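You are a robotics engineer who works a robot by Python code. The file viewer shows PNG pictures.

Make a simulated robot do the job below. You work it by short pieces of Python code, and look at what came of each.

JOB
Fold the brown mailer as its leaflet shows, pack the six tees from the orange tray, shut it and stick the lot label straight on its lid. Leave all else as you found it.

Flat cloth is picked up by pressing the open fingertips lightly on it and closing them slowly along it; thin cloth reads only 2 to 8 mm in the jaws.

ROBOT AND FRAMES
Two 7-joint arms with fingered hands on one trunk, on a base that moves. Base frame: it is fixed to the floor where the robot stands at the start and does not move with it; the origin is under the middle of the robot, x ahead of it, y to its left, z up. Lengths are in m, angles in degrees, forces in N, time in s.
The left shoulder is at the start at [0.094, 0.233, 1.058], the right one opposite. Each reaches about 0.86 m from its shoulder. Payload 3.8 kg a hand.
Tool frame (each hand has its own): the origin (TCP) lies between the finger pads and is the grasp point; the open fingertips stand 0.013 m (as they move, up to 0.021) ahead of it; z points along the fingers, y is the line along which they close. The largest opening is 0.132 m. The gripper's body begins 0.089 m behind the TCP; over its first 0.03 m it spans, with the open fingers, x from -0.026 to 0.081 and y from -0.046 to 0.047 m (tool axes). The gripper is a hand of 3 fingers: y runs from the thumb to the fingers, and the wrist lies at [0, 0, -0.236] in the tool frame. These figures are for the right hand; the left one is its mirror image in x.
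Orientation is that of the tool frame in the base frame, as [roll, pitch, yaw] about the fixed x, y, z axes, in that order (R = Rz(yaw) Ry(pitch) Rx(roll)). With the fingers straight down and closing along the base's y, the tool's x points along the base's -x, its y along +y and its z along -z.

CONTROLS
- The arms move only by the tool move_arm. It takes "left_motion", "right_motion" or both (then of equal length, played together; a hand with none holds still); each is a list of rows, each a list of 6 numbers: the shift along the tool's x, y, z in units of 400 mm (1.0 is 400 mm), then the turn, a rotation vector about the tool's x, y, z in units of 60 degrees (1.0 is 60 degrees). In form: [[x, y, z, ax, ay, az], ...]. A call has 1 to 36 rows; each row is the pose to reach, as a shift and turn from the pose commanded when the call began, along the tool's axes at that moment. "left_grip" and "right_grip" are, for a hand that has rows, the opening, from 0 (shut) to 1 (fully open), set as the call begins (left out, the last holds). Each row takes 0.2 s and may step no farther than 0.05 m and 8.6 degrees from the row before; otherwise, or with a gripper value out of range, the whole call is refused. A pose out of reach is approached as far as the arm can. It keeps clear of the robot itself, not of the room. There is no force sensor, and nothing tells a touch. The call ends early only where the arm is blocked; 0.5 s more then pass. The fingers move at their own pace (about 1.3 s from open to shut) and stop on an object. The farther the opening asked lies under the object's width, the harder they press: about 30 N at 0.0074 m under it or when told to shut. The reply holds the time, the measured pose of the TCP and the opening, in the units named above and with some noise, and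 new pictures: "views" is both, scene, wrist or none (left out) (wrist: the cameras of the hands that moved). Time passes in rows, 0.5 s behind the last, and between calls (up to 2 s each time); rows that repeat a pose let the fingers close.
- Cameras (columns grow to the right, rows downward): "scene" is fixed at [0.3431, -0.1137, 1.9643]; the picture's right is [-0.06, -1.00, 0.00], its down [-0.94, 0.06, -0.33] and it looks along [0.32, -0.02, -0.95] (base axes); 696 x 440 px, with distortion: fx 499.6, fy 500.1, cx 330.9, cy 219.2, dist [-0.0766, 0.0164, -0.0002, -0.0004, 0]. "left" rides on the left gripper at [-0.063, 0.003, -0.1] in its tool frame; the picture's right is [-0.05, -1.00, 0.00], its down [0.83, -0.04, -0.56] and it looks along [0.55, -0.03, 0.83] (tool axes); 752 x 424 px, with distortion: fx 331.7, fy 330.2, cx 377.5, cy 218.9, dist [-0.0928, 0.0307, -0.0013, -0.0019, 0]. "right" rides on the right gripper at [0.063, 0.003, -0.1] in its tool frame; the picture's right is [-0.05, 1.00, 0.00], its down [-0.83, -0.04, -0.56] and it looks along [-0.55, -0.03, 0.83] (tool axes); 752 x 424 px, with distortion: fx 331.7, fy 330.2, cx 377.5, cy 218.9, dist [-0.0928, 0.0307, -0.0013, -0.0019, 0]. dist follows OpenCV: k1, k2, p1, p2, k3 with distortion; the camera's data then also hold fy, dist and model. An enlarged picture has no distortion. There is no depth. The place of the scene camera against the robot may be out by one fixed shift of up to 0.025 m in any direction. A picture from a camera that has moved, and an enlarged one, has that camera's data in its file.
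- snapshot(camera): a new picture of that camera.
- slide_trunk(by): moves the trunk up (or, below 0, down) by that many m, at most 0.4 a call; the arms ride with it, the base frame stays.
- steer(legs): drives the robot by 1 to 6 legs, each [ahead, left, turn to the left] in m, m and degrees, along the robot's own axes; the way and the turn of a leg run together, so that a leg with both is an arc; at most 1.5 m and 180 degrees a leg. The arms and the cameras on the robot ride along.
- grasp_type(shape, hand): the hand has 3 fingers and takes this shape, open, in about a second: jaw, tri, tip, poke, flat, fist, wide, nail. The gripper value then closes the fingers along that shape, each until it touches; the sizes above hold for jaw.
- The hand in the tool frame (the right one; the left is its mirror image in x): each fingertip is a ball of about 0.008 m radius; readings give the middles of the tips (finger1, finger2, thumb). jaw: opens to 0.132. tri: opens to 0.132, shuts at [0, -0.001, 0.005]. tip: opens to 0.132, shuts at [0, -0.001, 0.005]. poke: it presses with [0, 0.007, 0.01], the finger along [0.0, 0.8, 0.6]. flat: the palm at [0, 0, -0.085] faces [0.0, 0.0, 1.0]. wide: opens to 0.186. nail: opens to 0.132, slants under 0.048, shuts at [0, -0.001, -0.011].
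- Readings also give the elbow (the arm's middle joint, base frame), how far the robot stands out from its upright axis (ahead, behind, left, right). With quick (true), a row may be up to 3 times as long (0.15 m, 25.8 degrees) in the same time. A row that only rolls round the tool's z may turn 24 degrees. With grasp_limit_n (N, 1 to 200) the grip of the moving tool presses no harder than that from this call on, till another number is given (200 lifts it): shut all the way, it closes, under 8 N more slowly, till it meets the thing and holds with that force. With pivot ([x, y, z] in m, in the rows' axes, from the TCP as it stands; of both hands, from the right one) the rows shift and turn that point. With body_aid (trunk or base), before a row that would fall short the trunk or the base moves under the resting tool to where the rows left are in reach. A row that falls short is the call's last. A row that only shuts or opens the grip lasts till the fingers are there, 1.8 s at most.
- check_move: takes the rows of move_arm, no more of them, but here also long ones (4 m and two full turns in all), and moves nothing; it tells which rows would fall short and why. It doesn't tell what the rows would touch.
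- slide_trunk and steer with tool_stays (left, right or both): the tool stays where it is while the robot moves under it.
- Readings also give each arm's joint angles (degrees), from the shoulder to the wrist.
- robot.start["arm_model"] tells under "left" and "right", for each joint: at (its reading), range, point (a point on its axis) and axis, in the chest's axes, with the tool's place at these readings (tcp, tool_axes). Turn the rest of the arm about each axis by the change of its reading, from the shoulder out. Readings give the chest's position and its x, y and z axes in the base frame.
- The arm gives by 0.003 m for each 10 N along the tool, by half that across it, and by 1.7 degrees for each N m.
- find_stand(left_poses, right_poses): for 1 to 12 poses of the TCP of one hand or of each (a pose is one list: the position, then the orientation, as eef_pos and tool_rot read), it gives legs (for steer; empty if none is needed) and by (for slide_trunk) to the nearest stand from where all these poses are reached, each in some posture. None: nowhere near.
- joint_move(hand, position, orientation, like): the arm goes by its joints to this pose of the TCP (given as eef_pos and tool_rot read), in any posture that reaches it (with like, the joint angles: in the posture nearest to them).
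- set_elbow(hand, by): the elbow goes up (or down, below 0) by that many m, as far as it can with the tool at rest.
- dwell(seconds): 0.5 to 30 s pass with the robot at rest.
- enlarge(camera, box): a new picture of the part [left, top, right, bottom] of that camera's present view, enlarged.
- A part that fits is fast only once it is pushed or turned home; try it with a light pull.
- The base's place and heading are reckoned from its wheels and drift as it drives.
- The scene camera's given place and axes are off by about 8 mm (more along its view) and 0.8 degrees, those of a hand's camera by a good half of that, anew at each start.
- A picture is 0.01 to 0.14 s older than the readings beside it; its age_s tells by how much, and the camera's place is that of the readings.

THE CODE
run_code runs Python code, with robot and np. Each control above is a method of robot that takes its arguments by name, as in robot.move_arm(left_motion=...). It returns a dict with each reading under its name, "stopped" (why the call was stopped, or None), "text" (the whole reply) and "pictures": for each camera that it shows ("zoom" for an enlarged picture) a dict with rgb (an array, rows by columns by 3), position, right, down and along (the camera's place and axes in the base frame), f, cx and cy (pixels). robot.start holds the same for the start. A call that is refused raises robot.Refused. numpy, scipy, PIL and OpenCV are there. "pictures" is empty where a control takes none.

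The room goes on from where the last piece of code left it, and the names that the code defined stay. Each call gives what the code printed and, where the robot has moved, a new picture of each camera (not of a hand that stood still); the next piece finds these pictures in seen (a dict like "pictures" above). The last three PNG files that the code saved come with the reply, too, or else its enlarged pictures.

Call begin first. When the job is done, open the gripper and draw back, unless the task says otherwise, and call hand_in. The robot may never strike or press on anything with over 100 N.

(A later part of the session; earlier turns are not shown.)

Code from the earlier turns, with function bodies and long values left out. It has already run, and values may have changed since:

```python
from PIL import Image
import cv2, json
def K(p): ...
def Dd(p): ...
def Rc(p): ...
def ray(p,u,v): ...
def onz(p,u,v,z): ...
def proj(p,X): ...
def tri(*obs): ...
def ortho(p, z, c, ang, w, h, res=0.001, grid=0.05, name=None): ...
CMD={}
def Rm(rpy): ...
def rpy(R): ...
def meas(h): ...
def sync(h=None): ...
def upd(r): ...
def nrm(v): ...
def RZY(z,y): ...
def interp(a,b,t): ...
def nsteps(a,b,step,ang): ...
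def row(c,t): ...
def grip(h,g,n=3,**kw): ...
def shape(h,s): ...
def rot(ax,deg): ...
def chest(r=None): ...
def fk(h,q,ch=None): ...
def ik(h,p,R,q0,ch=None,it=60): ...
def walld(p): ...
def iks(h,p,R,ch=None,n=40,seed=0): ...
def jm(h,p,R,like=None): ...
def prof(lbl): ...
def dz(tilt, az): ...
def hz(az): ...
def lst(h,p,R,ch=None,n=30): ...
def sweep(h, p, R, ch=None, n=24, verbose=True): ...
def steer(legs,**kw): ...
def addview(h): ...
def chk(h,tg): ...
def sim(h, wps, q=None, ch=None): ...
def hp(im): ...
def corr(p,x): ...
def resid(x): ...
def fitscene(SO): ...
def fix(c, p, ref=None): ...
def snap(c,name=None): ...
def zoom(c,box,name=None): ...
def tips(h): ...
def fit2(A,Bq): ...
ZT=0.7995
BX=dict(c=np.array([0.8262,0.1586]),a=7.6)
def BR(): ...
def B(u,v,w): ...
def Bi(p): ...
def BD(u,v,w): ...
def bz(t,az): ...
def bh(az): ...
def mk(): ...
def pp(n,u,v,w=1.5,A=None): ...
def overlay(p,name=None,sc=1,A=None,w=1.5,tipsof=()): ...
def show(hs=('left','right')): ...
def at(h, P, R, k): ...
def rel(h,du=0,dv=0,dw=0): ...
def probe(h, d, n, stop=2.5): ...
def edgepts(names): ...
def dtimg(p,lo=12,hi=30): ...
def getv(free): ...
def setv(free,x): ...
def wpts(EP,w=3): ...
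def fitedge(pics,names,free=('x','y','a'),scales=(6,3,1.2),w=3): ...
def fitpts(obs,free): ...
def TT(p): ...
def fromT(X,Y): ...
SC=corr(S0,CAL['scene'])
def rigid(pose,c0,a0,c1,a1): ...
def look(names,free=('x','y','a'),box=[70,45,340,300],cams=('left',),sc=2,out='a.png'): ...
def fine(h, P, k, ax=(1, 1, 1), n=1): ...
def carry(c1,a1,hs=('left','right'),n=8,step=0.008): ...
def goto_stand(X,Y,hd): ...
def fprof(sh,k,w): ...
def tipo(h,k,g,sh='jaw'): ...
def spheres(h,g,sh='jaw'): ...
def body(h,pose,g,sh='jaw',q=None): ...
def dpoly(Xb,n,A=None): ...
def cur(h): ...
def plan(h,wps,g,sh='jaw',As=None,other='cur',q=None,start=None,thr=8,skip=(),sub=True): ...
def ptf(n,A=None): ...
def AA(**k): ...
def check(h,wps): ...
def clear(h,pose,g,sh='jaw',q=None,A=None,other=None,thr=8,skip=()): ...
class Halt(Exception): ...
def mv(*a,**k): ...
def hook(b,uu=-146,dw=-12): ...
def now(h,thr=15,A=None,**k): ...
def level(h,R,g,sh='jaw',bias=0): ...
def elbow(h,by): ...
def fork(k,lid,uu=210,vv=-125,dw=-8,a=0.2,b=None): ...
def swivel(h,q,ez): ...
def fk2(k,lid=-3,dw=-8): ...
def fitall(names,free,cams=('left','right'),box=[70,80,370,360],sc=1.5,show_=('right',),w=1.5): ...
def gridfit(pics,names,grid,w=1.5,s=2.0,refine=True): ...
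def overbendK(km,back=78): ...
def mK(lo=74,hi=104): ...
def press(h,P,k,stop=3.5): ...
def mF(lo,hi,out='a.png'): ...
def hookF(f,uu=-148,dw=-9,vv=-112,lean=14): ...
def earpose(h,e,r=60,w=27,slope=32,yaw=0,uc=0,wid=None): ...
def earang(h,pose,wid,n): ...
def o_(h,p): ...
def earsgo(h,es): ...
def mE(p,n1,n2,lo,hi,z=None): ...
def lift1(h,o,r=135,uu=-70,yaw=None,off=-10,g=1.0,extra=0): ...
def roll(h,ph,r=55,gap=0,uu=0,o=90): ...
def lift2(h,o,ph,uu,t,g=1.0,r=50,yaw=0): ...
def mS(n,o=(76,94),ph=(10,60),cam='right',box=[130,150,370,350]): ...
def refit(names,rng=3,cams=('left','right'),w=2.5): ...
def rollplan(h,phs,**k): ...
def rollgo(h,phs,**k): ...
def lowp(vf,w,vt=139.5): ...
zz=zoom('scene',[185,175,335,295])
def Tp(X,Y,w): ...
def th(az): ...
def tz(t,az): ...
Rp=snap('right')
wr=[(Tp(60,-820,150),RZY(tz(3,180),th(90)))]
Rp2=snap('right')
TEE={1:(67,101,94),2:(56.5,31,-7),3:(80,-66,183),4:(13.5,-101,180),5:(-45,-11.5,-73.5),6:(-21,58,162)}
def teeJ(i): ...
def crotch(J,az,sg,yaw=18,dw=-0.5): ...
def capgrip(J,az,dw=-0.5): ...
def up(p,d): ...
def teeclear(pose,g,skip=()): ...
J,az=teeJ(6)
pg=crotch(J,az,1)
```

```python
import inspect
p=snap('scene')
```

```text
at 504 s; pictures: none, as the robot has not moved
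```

```python
p=snap('scene','s.png');pr=snap('right','r.png')
im=ortho(pr,ZT+0.0165,fromT(0.125,-0.840),-15.3,0.36,0.28,res=0.0005,grid=0.02,name='o.png')
show()
```

```text
left B [-45.8 169.3 160.5] w 0.0463 err [-1.5 -1.8  0.5] 0.2deg elb z 0.999 wall 0.15 q [  55   32  -25  115   49 -107  -36] tips [[-57.0, 137.8, 157.4], [-34.7, 138.7, 165.9], [-43.4, 199.4, 150.4]]
right B [-160.3 -312.6  149.1] w 0.132 err [-0.5 -1.7 -0.9] 0.2deg elb z 1.236 wall 1.05 q [ 61  98 -55 121  99 -81 -33] tips [[-152.0, -238.2, 145.5], [-129.8, -244.5, 143.5], [-180.2, -385.5, 145.3]]
at 504 s; pictures: s.png, r.png, o.png
```

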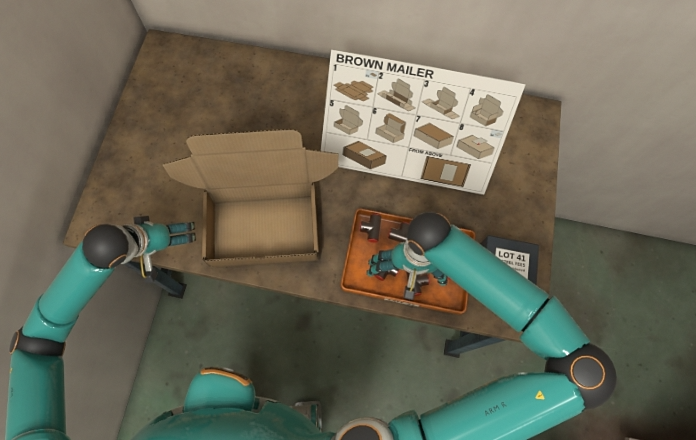

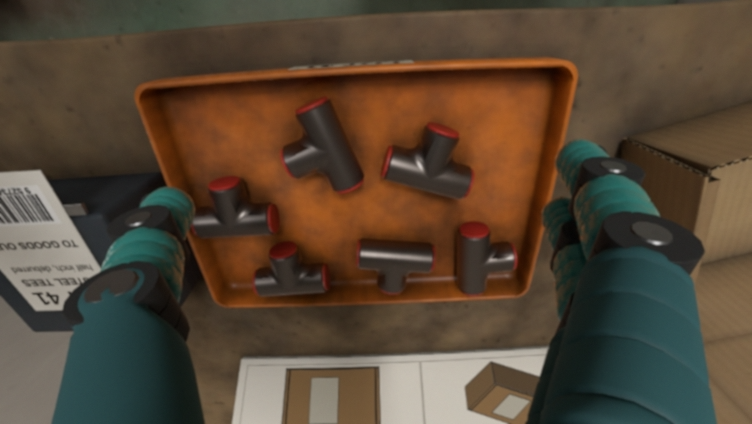

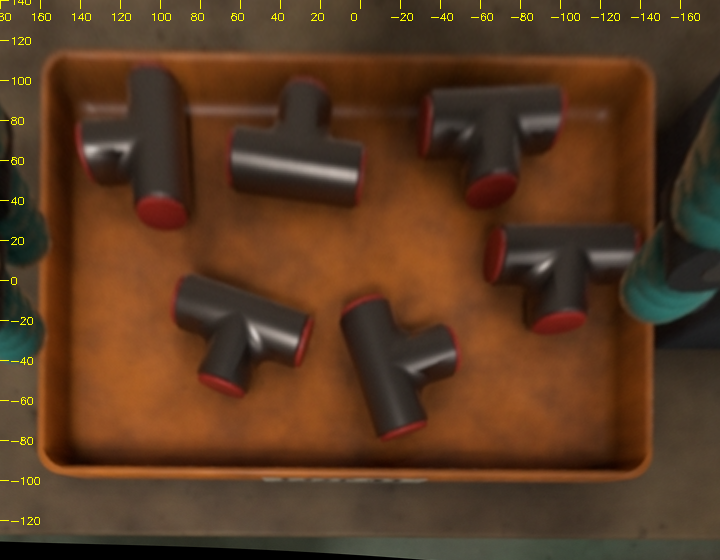

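```python
pg=crotch(*teeJ(6),1)
print('y az T',np.degrees(np.arctan2(pg[1][1,1],pg[1][0,1]))+15.3)
plan('right',[up(pg,110),up(pg,40),pg],0.35,skip=('tray',))
print(teeclear(pg,0.35))
mv(right=[up(pg,110),up(pg,45)],rg=0.35)
pr=snap('right','r.png')
im=ortho(pr,ZT+0.0165,fromT(0.125,-0.840),-15.3,0.36,0.28,res=0.0005,grid=0.02,name='o.png')
```

```text
y az T 5.329070518200751e-15
0 ok [ 64  91 -58 115  93 -81  59] ez 1.21 wall 1.03 {}
1 ok [ 58  86 -62 113  86 -74  60] ez 1.18 wall 1.03 {}
2 ok [ 55  83 -64 110  81 -70  60] ez 1.16 wall 1.03 {'table:f1tip': 7, 'table:f2tip': 7}
{6: ('f1tip', np.float64(4.6)), 'rim': ('th', np.float64(15.5))}
right B [-114.8 -297.8   64.8] w 0.0462 err [ 1.7  1.2 -0.7] 0.3deg elb z 1.189 wall 1.03 q [ 60  86 -63 113  86 -73  60] tips [[-81.7, -294.4, 60.0], [-87.9, -317.5, 59.3], [-145.6, -290.1, 60.6]]
at 508 s; pictures: scene, right, r.png, o.png
```

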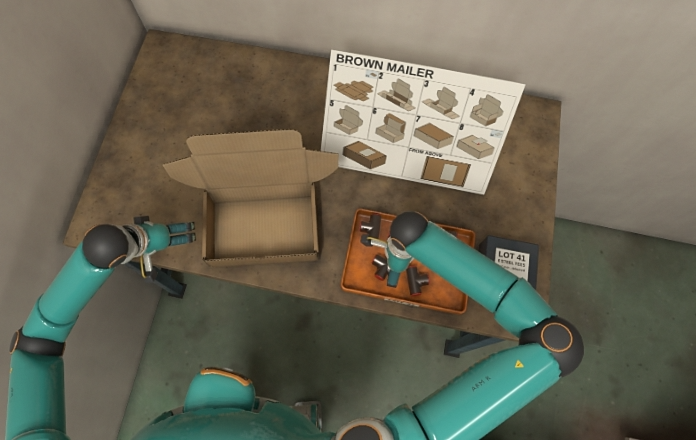

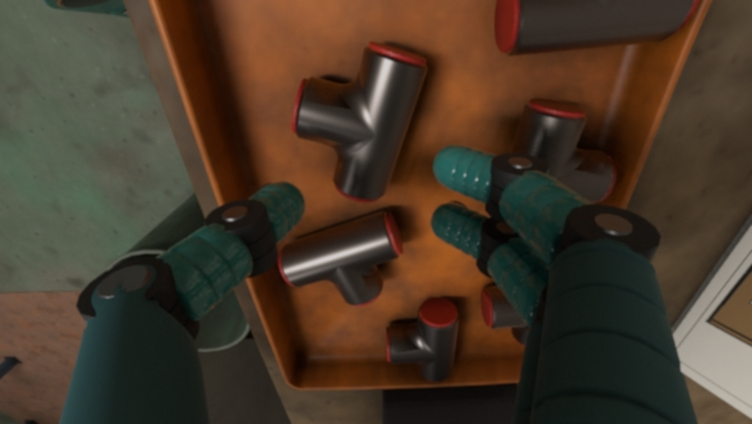

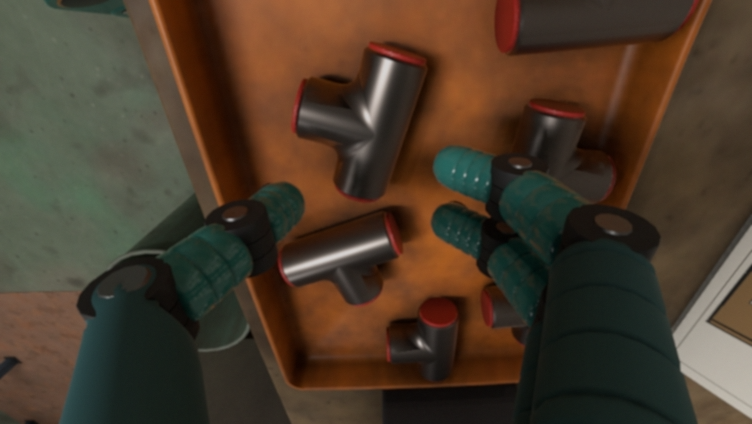

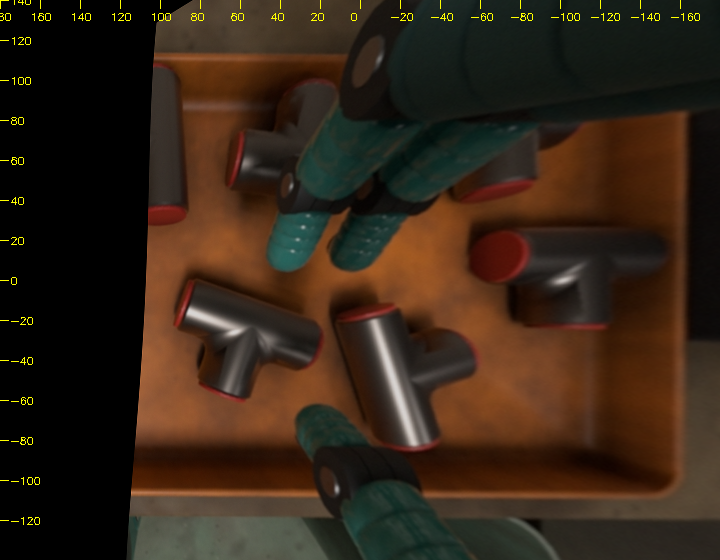

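```python
def teedraw(p,name,tees=None,pts=(),sc=2):
    im=cv2.resize(np.asarray(p['rgb']).astype('uint8'),None,fx=sc,fy=sc,interpolation=cv2.INTER_CUBIC).copy()
    tees=tees or [teeJ(i) for i in TEE]
    a=np.linspace(0,2*np.pi,30)
    for J,az in tees:
        b=hz(az);r=hz(az+90);z=np.array([0,0,1.])
        for C,e in((J+0.0335*r,b),(J-0.0335*r,b),(J+0.035*b,r)):
            P=C+0.0125*(np.cos(a)[:,None]*e+np.sin(a)[:,None]*z)
            q=proj(p,P)*sc+(sc-1)/2
            if np.abs(q).max()<5000: cv2.polylines(im,[q.astype('int32')],True,(0,255,0),1)
    for P in pts:
        q=proj(p,P+0.008*np.c_[np.cos(a),np.sin(a),0*a])*sc+(sc-1)/2;cv2.polylines(im,[q.astype('int32')],True,(255,255,0),1)
    Image.fromarray(im).save(name)
teedraw(pr,'o.png',pts=[pg[0]+pg[1]@tipo('right',k,0.35) for k in range(3)])
```

```text
at 508 s; pictures: o.png
```

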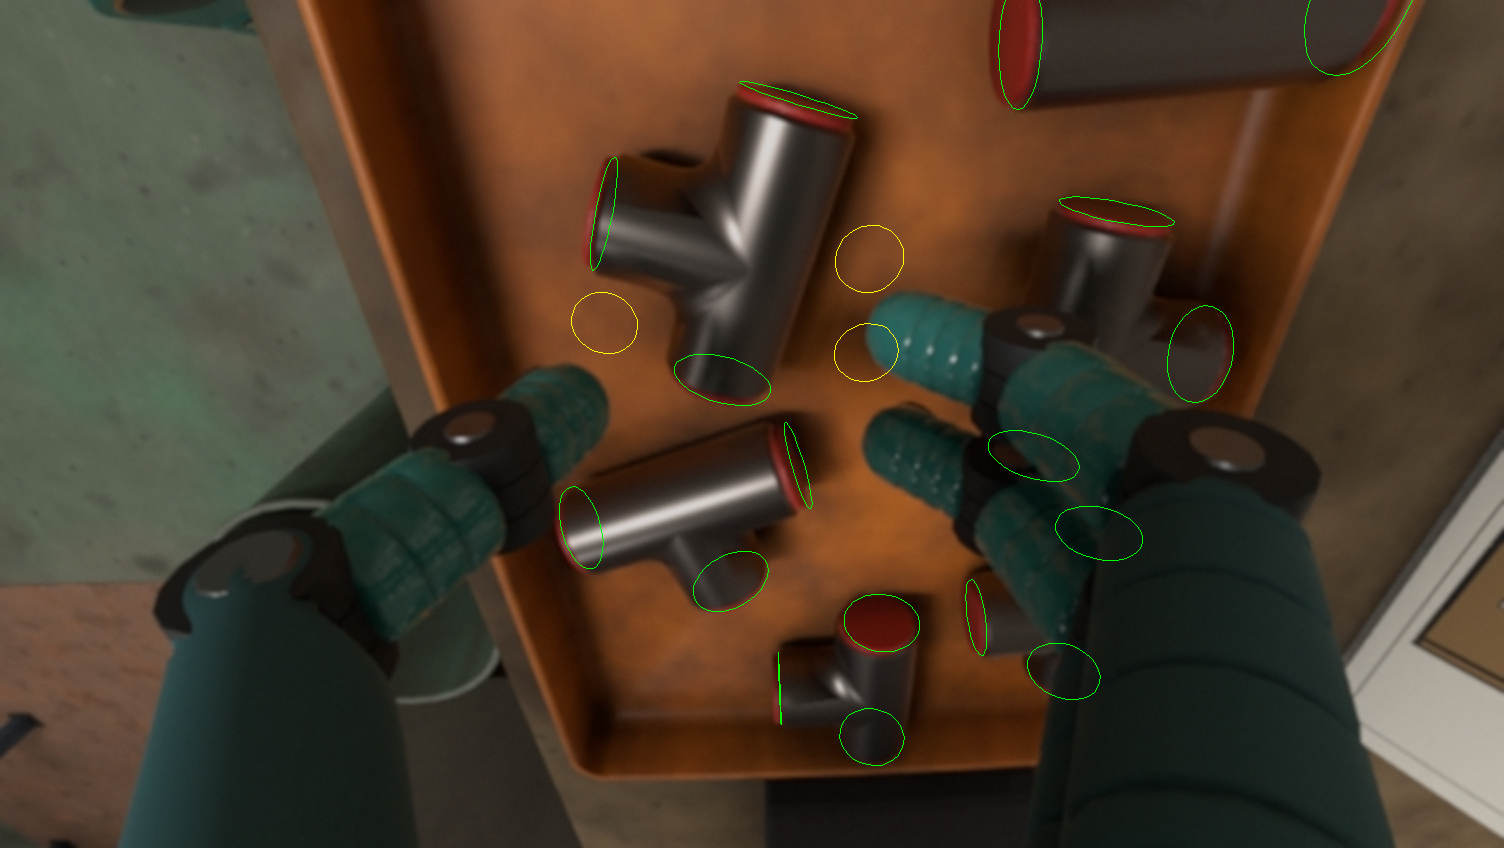

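```python
pg=(pg[0]+0.001*th(-90),pg[1])
mv(right=[up(pg,15),pg],step=0.015,hold=1)
grip('right',0,n=6,grasp_limit_n=25);show(('right',))
pr=snap('right');teedraw(pr,'o.png')
mv(right=[up(pg,10),up(pg,30)],step=0.01,hold=1)
```

```text
right B [-116.2 -298.2   20. ] w 0.0462 err [ 0.5  1.8 -0.5] 0.3deg elb z 1.164 wall 1.03 q [ 57  83 -65 110  82 -70  60] tips [[-83.1, -294.8, 15.1], [-89.3, -317.9, 14.5], [-147.0, -290.5, 15.9]]
right B [-116.4 -298.1   20. ] w 0.0255 err [ 0.3  1.9 -0.5] 0.3deg elb z 1.164 wall 1.03 q [ 57  83 -65 110  82 -69  60] tips [[-92.2, -292.6, 14.8], [-105.1, -313.5, 15.4], [-136.9, -292.5, 15.6]]
right B [-116.8 -299.5   49.7] w 0.0248 err [-0.1  0.5 -0.8] 0.2deg elb z 1.180 wall 1.03 q [ 58  86 -63 112  85 -72  60] tips [[-92.6, -294.0, 44.4], [-105.5, -314.9, 45.2], [-137.8, -294.0, 46.4]]
at 512 s; pictures: scene, right, o.png
```

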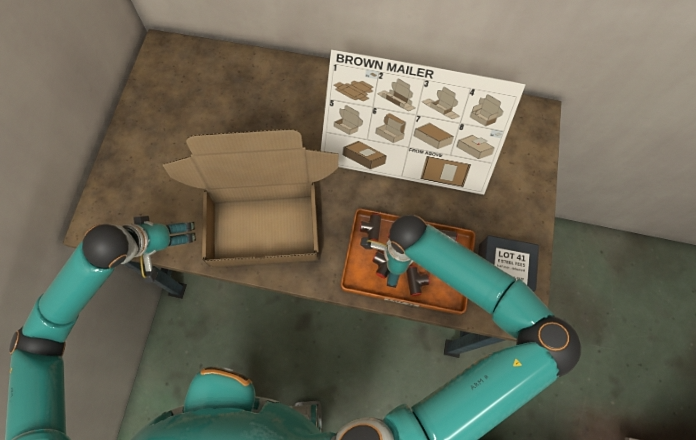

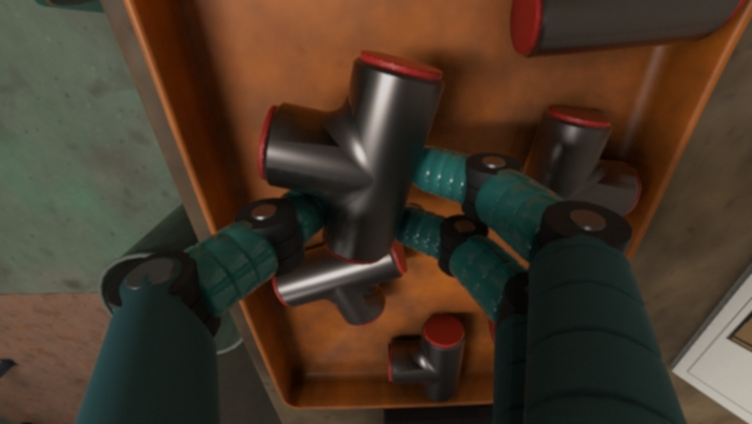

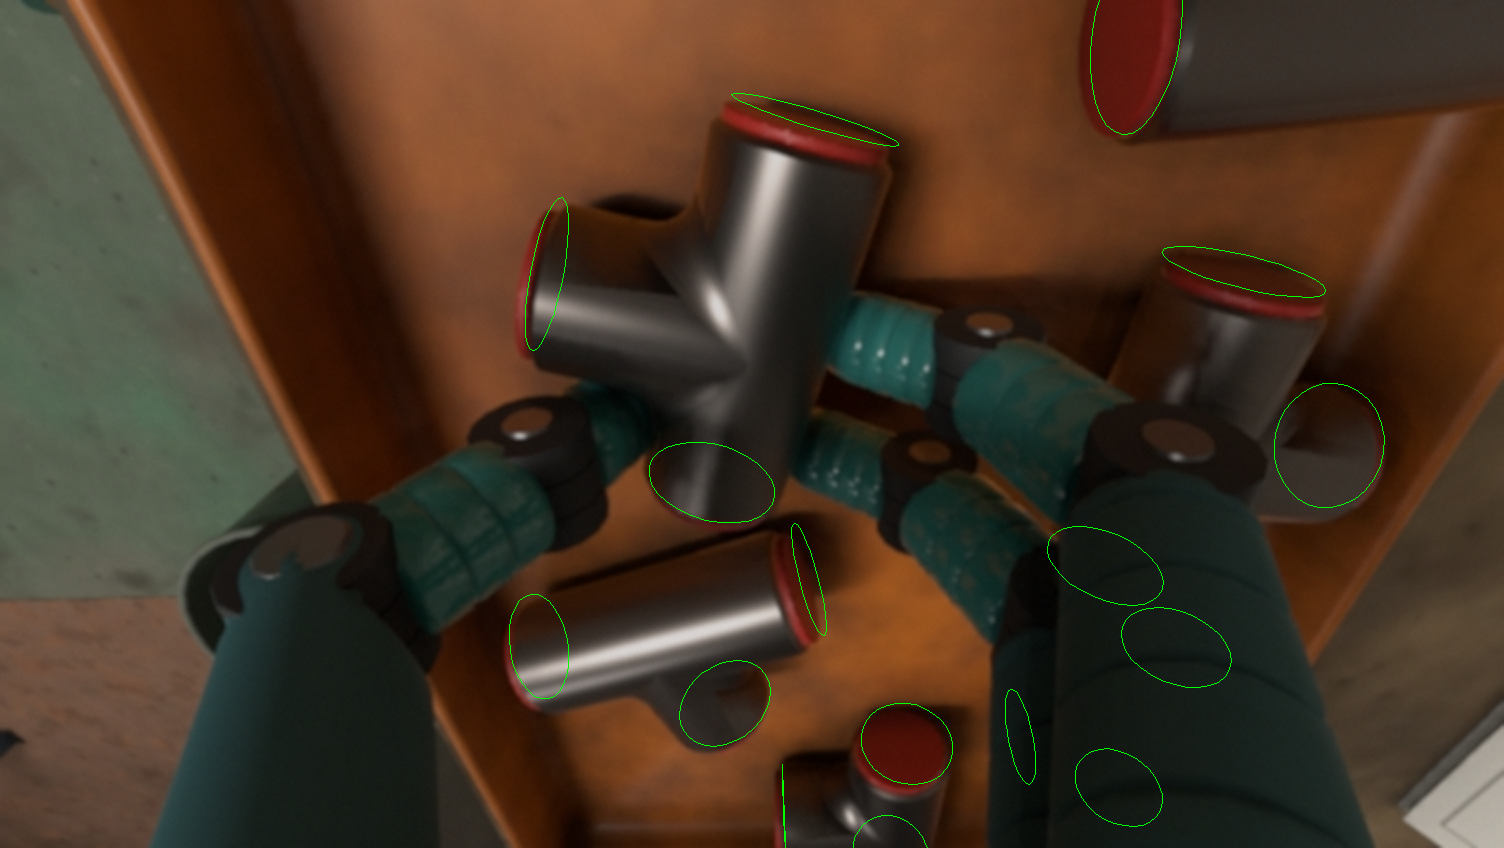

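```python
def teeframe(J,az): return (J,np.array([hz(az),hz(az+90),[0,0,1.]]).T)
def holdrel(pose,J,az):
    p,R=teeframe(J,az);return (pose[1].T@(p-pose[0]),pose[1].T@R)
def putpose(H,J,az):
    p,R=teeframe(J,az);Rt=R@H[1].T;return (p-Rt@H[0],Rt)
H=holdrel(crotch(*teeJ(6),1),*teeJ(6))
pp_=putpose(H,B(-25,-52,17.5),-90+BX['a']);print(Bi(pp_[0]))
wp=[up(pg,120),up(pp_,125),up(pp_,40),pp_]
q=plan('right',wp,0.19,thr=12)
print(clear('right',pp_,0.3,'jaw',q,None,cur('left'),12))
```

```text
[ -8.9 -52.2  21.5]
0 ok [ 66  91 -58 115  94 -81  59] ez 1.22 wall 1.03 {'TRAY:f1tip': 2, 'TRAY:f2tip': 2, 'TRAY:thtip': 4, 'TRAY:f1': 6, 'TRAY:f2': 6, 'TRAY:th': 8}
1 ok [ 87  46 -65  87  86 -93 -47] ez 1.17 wall 0.81 {}
2 ok [ 80  43 -69  84  80 -86 -48] ez 1.12 wall 0.81 {}
3 ok [ 77  41 -71  82  78 -82 -49] ez 1.10 wall 0.81 {'sR:th': 9, 'iR:th': 9, 'base:f1tip': 5, 'base:f2tip': 5, 'base:thtip': 6, 'base:f1': 9, 'base:f2': 9, 'base:th': 11, 'table:f1tip': 8, 'table:f2tip': 8, 'table:thtip': 9}
{'base:f1tip': 5, 'base:f2tip': 5, 'base:thtip': 6, 'base:f1': 9, 'base:f2': 9, 'base:th': 11, 'eKR:th': 9, 'sR:th': 9, 'iR:th': 5, 'table:f1tip': 8, 'table:f2tip': 8, 'table:thtip': 9}
at 512 s; pictures: none, as the robot has not moved
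```

```python
mv(right=[up(pg,120),up(pp_,125)],step=0.03)
mv(right=[up(pp_,40),up(pp_,8)],step=0.02,hold=1)
```

```text
right B [ -6.8 -51.5 147.8] w 0.0248 err [2.1 0.7 1.3] 0.3deg elb z 1.170 wall 0.82 q [ 87  46 -65  86  87 -93 -47] tips [[-24.5, -34.2, 142.6], [-0.0, -33.6, 143.4], [0.1, -72.1, 144.4]]
right B [ -6.9 -52.9  28.7] w 0.0248 err [ 2.  -0.7 -0.8] 0.4deg elb z 1.106 wall 0.81 q [ 78  42 -71  82  79 -82 -49] tips [[-24.6, -35.6, 23.6], [-0.1, -35.0, 24.3], [-0.1, -73.5, 25.2]]
at 519 s; pictures: scene, right
```

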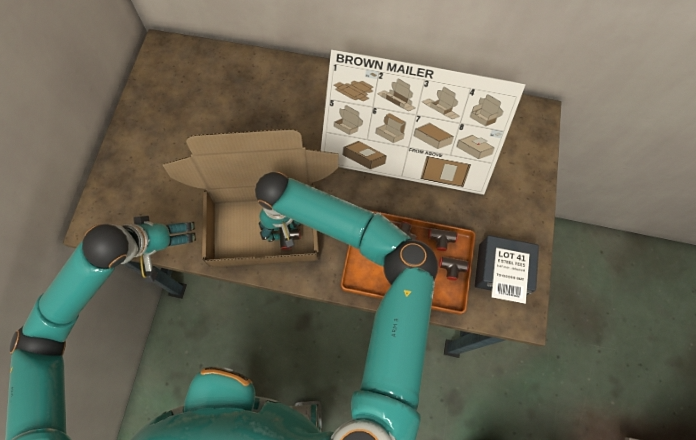

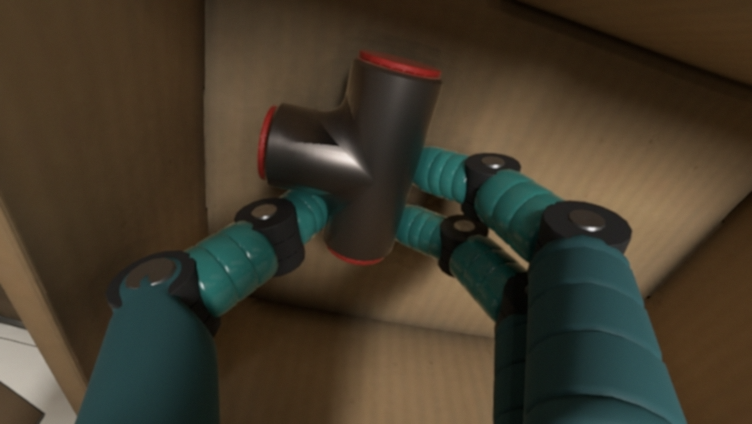

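```python
mv(right=[up(pp_,0)],step=0.005,hold=1)
grip('right',0.3,n=3)
mv(right=[up(pp_,30),up(pp_,125)],step=0.025)
BOXT=[]
for sg in (1,-1):
    pg=crotch(*teeJ(5),sg);print(sg,teeclear(pg,0.35,skip=(6,)),np.degrees(np.arctan2(pg[1][1,1],pg[1][0,1]))+15.3)
    plan('right',[up(pg,125),up(pg,40),pg],0.35,skip=('tray',))
```

```text
right B [ -8.8 -52.5  21.1] w 0.0248 err [ 0.1 -0.3 -0.4] 0.4deg elb z 1.105 wall 0.81 q [ 78  41 -71  82  78 -82 -49] tips [[-26.5, -36.7, 16.2], [-2.0, -34.6, 16.7], [-2.0, -73.1, 17.6]]
right B [ -8.7 -50.5 147.7] w 0.0399 err [0.2 1.7 1.2] 0.4deg elb z 1.173 wall 0.81 q [ 87  46 -66  87  87 -93 -46] tips [[-29.0, -27.7, 143.5], [-5.1, -20.5, 142.3], [0.8, -78.1, 144.0]]
1 {5: ('f1tip', np.float64(4.6)), 'rim': ('f1', np.float64(19.5))} 124.50000000000017
0 ok [ 64  99 -60 115  98 -77 -74] ez 1.24 wall 1.05 {}
1 ok [ 57  94 -65 113  89 -68 -72] ez 1.21 wall 1.05 {}
2 ok [ 55  90 -67 110  85 -65 -71] ez 1.19 wall 1.04 {'table:f1tip': 7, 'table:f2tip': 7}
-1 {5: ('f2tip', np.float64(4.6)), 'rim': ('f1', np.float64(12.6))} 88.49999999999997
0 ok [ 62 105 -61 121  99 -74 -37] ez 1.26 wall 1.06 {}
1 ok [ 55  98 -66 119  88 -65 -34] ez 1.22 wall 1.06 {}
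2 ok [ 52  94 -68 117  84 -61 -32] ez 1.20 wall 1.06 {'table:f1tip': 7, 'table:f2tip': 7}
at 523 s; pictures: scene, right
```

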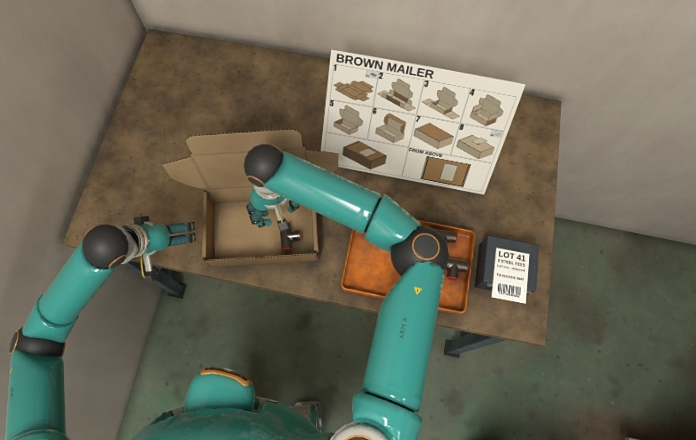

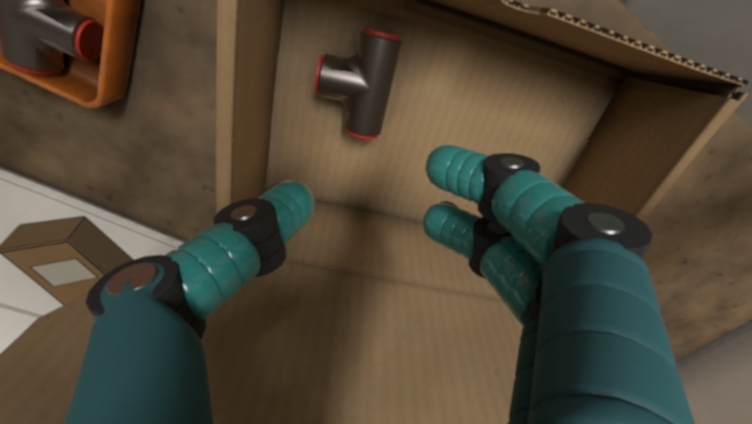

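```python
pr=snap('right')
ortho(pr,ZT+0.016,BX['c'],BX['a'],0.28,0.2,res=0.0004,grid=0.02,name='o.png')
ortho(pr,ZT+0.003,BX['c'],BX['a'],0.28,0.2,res=0.0004,grid=0.02,name='o2.png')
pg=crotch(*teeJ(5),-1)
mv(right=[up(pg,125),up(pg,45)],rg=0.35)
pr=snap('right');teedraw(pr,'o3.png',pts=[pg[0]+pg[1]@tipo('right',k,0.35) for k in range(3)],sc=1.5)
```

```text
right B [-162.7 -343.6   65.2] w 0.046 err [ 2.1  3.6 -0.3] 0.6deg elb z 1.221 wall 1.06 q [ 54  98 -63 119  89 -66 -34] tips [[-165.4, -310.6, 59.9], [-142.4, -317.3, 60.8], [-172.5, -374.4, 61.4]]
at 526 s; pictures: scene, right, o.png, o2.png, o3.png
```

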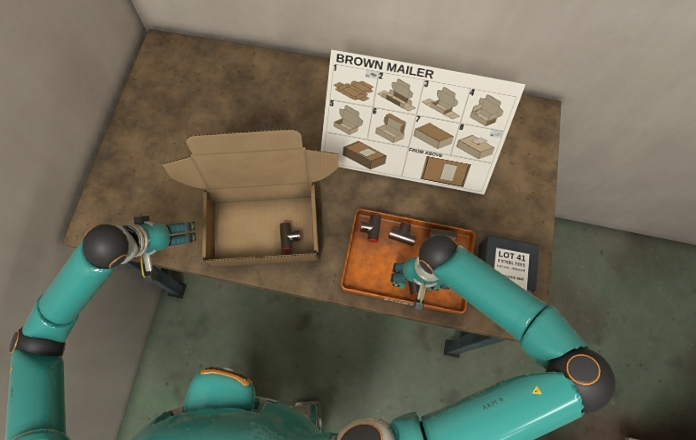

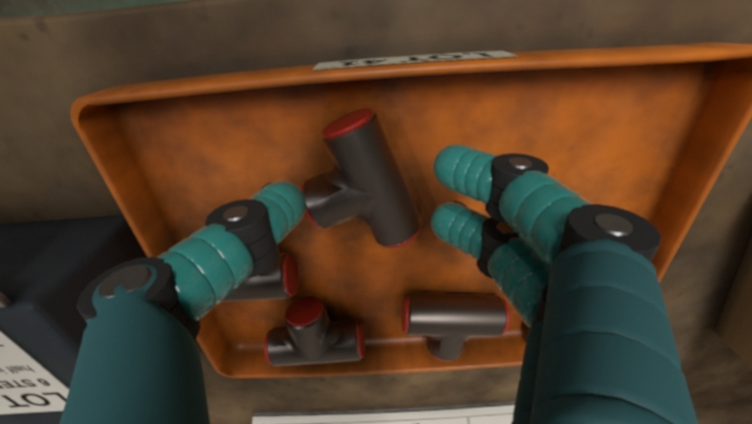

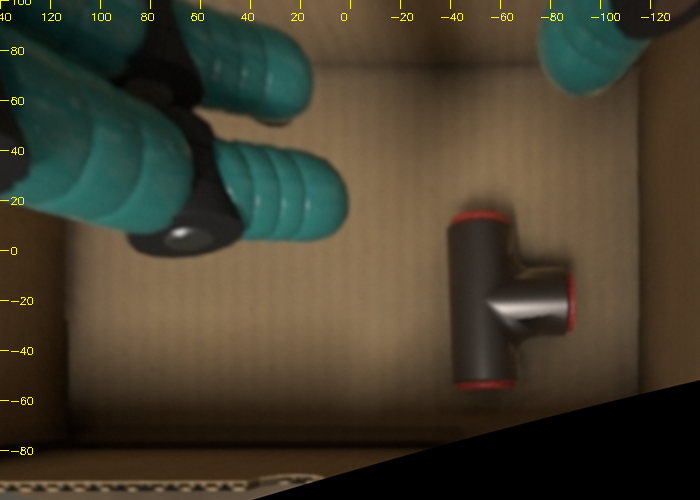

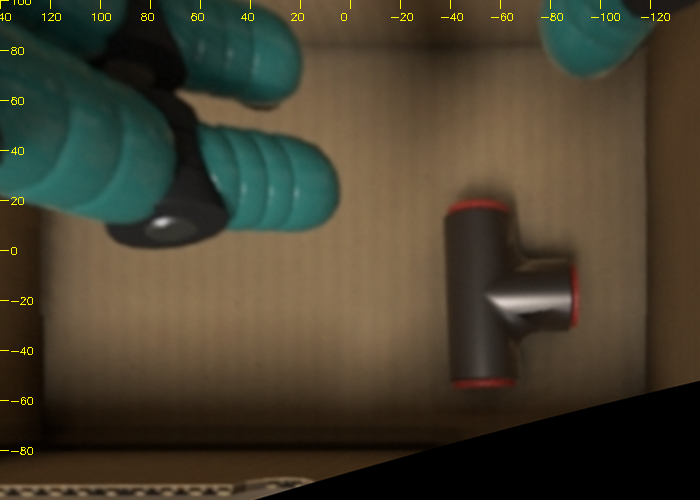

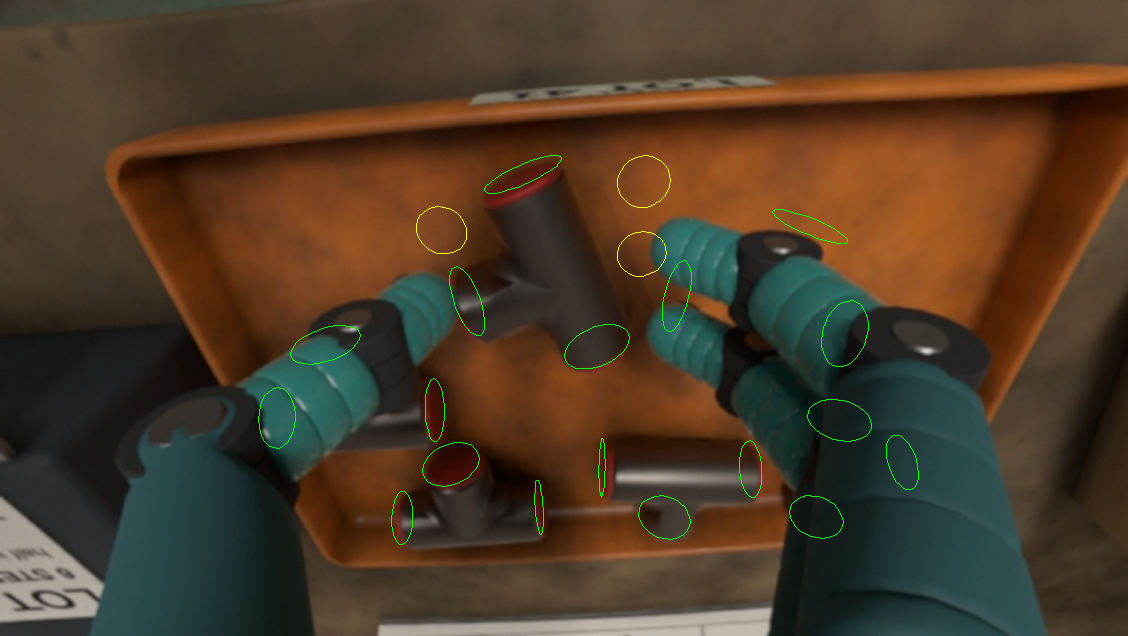

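```python
pg5=pg
J6=(B(-19.5,-53,16),-88+BX['a']);g6=crotch(*J6,-1)
H=holdrel(g6,*J6);p6=putpose(H,B(43,-52,17.5),-90+BX['a']);print(Bi(g6[0]),Bi(p6[0]))
q=plan('right',[up(pg5,125),up(g6,125),up(g6,40),g6],0.33,thr=8,skip=('tray',))
plan('right',[up(g6,5),up(p6,3),p6,up(p6,60),up(p6,125)],0.3,thr=12,q=q,start=g6,skip=('base','table'))
```

```text
[-35.6 -53.8  20. ] [ 26.9 -52.2  21.5]
0 ok [ 60 105 -58 121  99 -74 -37] ez 1.26 wall 1.06 {}
1 ok [ 85  48 -63  94  86 -94  -8] ez 1.16 wall 0.83 {}
2 ok [ 78  45 -68  92  79 -87  -9] ez 1.12 wall 0.83 {}
3 ok [ 75  43 -70  89  76 -83 -10] ez 1.10 wall 0.82 {'sR:th': 3, 'iR:th': 3, 'eFR:th': 7, 'base:f1tip': 4, 'base:f2tip': 4, 'base:thtip': 5, 'base:f1': 8, 'base:f2': 8, 'table:f1tip': 7, 'table:f2tip': 7}
0 ok [ 75  43 -69  89  76 -84 -10] ez 1.10 wall 0.82 {'eFR:th': 7, 'oR:th': 11, 'sR:th': 5, 'iR:th': 3}
1 ok [ 79  37 -69  70  78 -83 -20] ez 1.10 wall 0.78 {'eFR:th': 7, 'oR:th': 11, 'sR:th': 5, 'iR:th': 3, 'table:f1tip': 11, 'table:f2tip': 11, 'eKR:th': 10}
2 ok [ 78  37 -69  70  78 -82 -20] ez 1.10 wall 0.78 {'eKR:th': 9, 'sR:th': 9, 'iR:th': 5, 'table:f1tip': 8, 'table:f2tip': 8, 'table:thtip': 9}
3 ok [ 83  40 -67  74  81 -88 -19] ez 1.13 wall 0.79 {'sR:th': 5, 'iR:th': 5}
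4 ok [ 88  42 -64  76  85 -94 -18] ez 1.17 wall 0.79 {}
at 526 s; pictures: none, as the robot has not moved
```

```python
g6=(g6[0]+0.0015*bh(90),g6[1])
mv(right=[up(pg5,125),up(g6,125)],rg=0.32,quiet=True)
mv(right=[up(g6,35)],step=0.025,hold=1)
pr=snap('right');teedraw(pr,'o.png',tees=[J6],pts=[g6[0]+g6[1]@tipo('right',k,0.32) for k in range(3)],sc=1.5)
```

```text
right B [-33.7 -51.8  54. ] w 0.0431 err [ 1.9  0.5 -1. ] 0.3deg elb z 1.119 wall 0.83 q [ 78  45 -69  91  79 -85  -9] tips [[-36.9, -20.4, 48.1], [-15.4, -27.2, 49.8], [-42.1, -80.7, 50.3]]
at 531 s; pictures: scene, right, o.png
```

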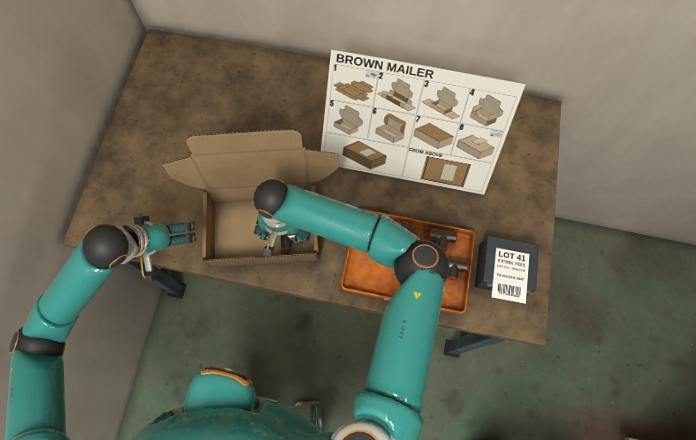

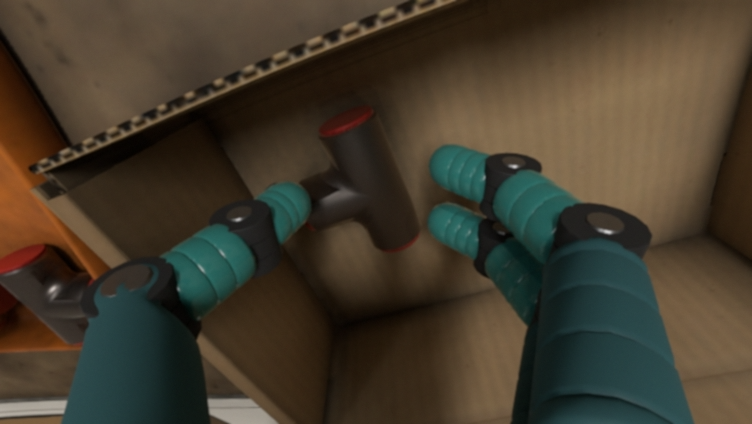

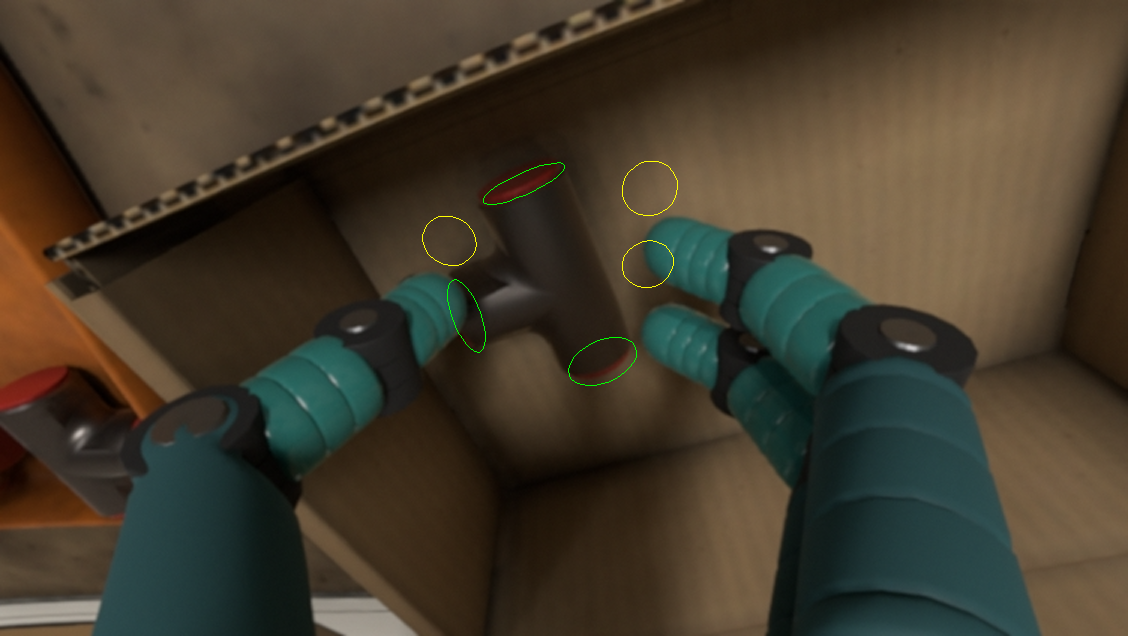

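```python
mv(right=[up(g6,12),g6],step=0.012,hold=1,quiet=True)
grip('right',0,n=5);show(('right',))
H=holdrel(meas('right'),B(-20.5,-53,16),-88+BX['a'])
p6=putpose(H,B(41,-51,17),-90+BX['a'])
mv(right=[up(g6,6),up(p6,4)],step=0.012,hold=1)
def held(H):
    p,R=meas('right');Rt=R@H[1];return p+R@H[0],np.degrees(np.arctan2(Rt[1,0],Rt[0,0]))
pr=snap('right');teedraw(pr,'o.png',tees=[held(H)],sc=1.5);print(Bi(held(H)[0]))
ortho(pr,ZT+0.003,BX['c'],BX['a'],0.28,0.2,res=0.0004,grid=0.02,name='o2.png')
```

```text
right B [-33.3 -51.1  18.7] w 0.0253 err [ 2.3  1.2 -1.3] 0.3deg elb z 1.104 wall 0.82 q [ 76  43 -71  89  77 -82 -10] tips [[-41.1, -34.5, 13.5], [-15.2, -33.4, 13.1], [-40.3, -72.2, 15.1]]
right B [ 29.  -47.6  23.5] w 0.0247 err [ 0.7  1.1 -0.2] 0.5deg elb z 1.108 wall 0.78 q [ 79  36 -69  70  78 -82 -20] tips [[21.7, -30.7, 18.3], [46.8, -31.3, 18.3], [21.4, -68.4, 19.8]]
[ 41.7 -49.8  20.9]
at 535 s; pictures: scene, right, o.png, o2.png
```

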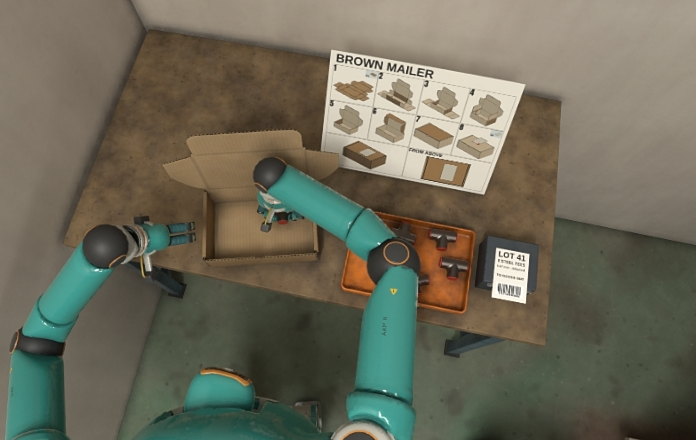

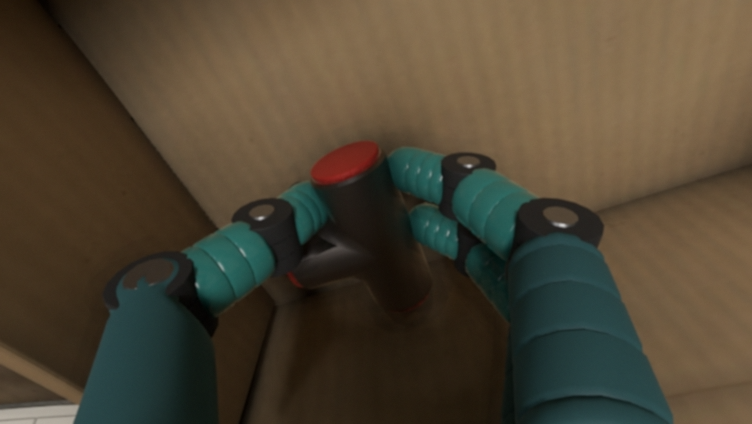

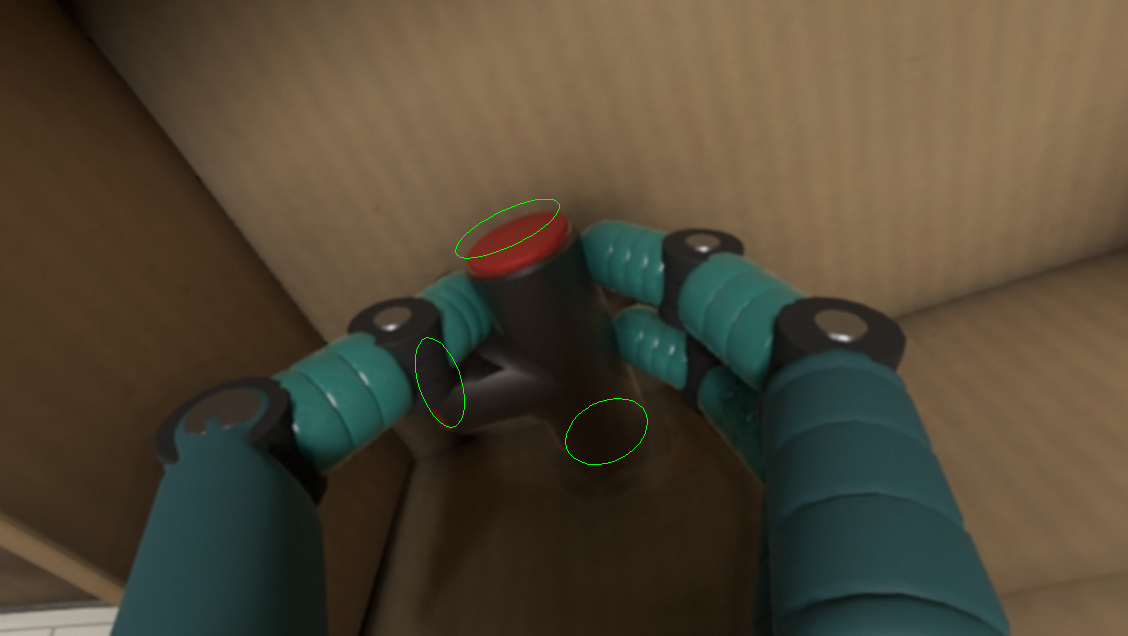

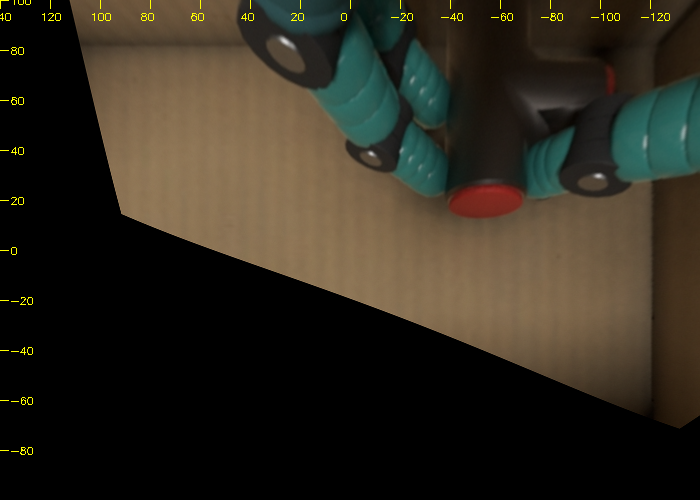

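```python
mv(right=[rel('right',1.5,-1,-3.5)],step=0.005,hold=1,quiet=True)
grip('right',0.3,n=3)
c=CMD['right']
mv(right=[up(c,30),(c[0]+[-0.03,0,0.125],c[1])],step=0.025,quiet=True)
pr=snap('right');ortho(pr,ZT+0.016,BX['c'],BX['a'],0.28,0.2,res=0.0004,grid=0.02,name='o.png')
TEE[5]=(-43.5,-11.5,-73.5)
pg=crotch(*teeJ(5),-1)
mv(right=[up(pg,125),up(pg,45)],rg=0.35,quiet=True)
mv(right=[up(pg,15),pg],step=0.015,hold=1,quiet=True)
grip('right',0,n=5);show(('right',))
H=holdrel(meas('right'),*teeJ(5))
mv(right=[up(pg,10),up(pg,40)],step=0.01,hold=1)
pr=snap('right');teedraw(pr,'o2.png',tees=[held(H)],sc=1.5)
```

```text
right B [-161.8 -348.9   19.7] w 0.0252 err [ 1.6 -1.3 -0.8] 0.6deg elb z 1.198 wall 1.06 q [ 50  94 -66 116  84 -62 -33] tips [[-169.6, -330.4, 14.4], [-143.1, -329.9, 14.9], [-168.1, -370.4, 16.1]]
right B [-163.3 -346.6   60. ] w 0.0239 err [ 0.1  1.  -0.5] 0.6deg elb z 1.220 wall 1.06 q [ 53  98 -63 119  89 -65 -34] tips [[-171.1, -328.1, 54.7], [-144.6, -327.6, 55.2], [-169.5, -366.8, 55.5]]
at 548 s; pictures: scene, right, o.png, o2.png
```

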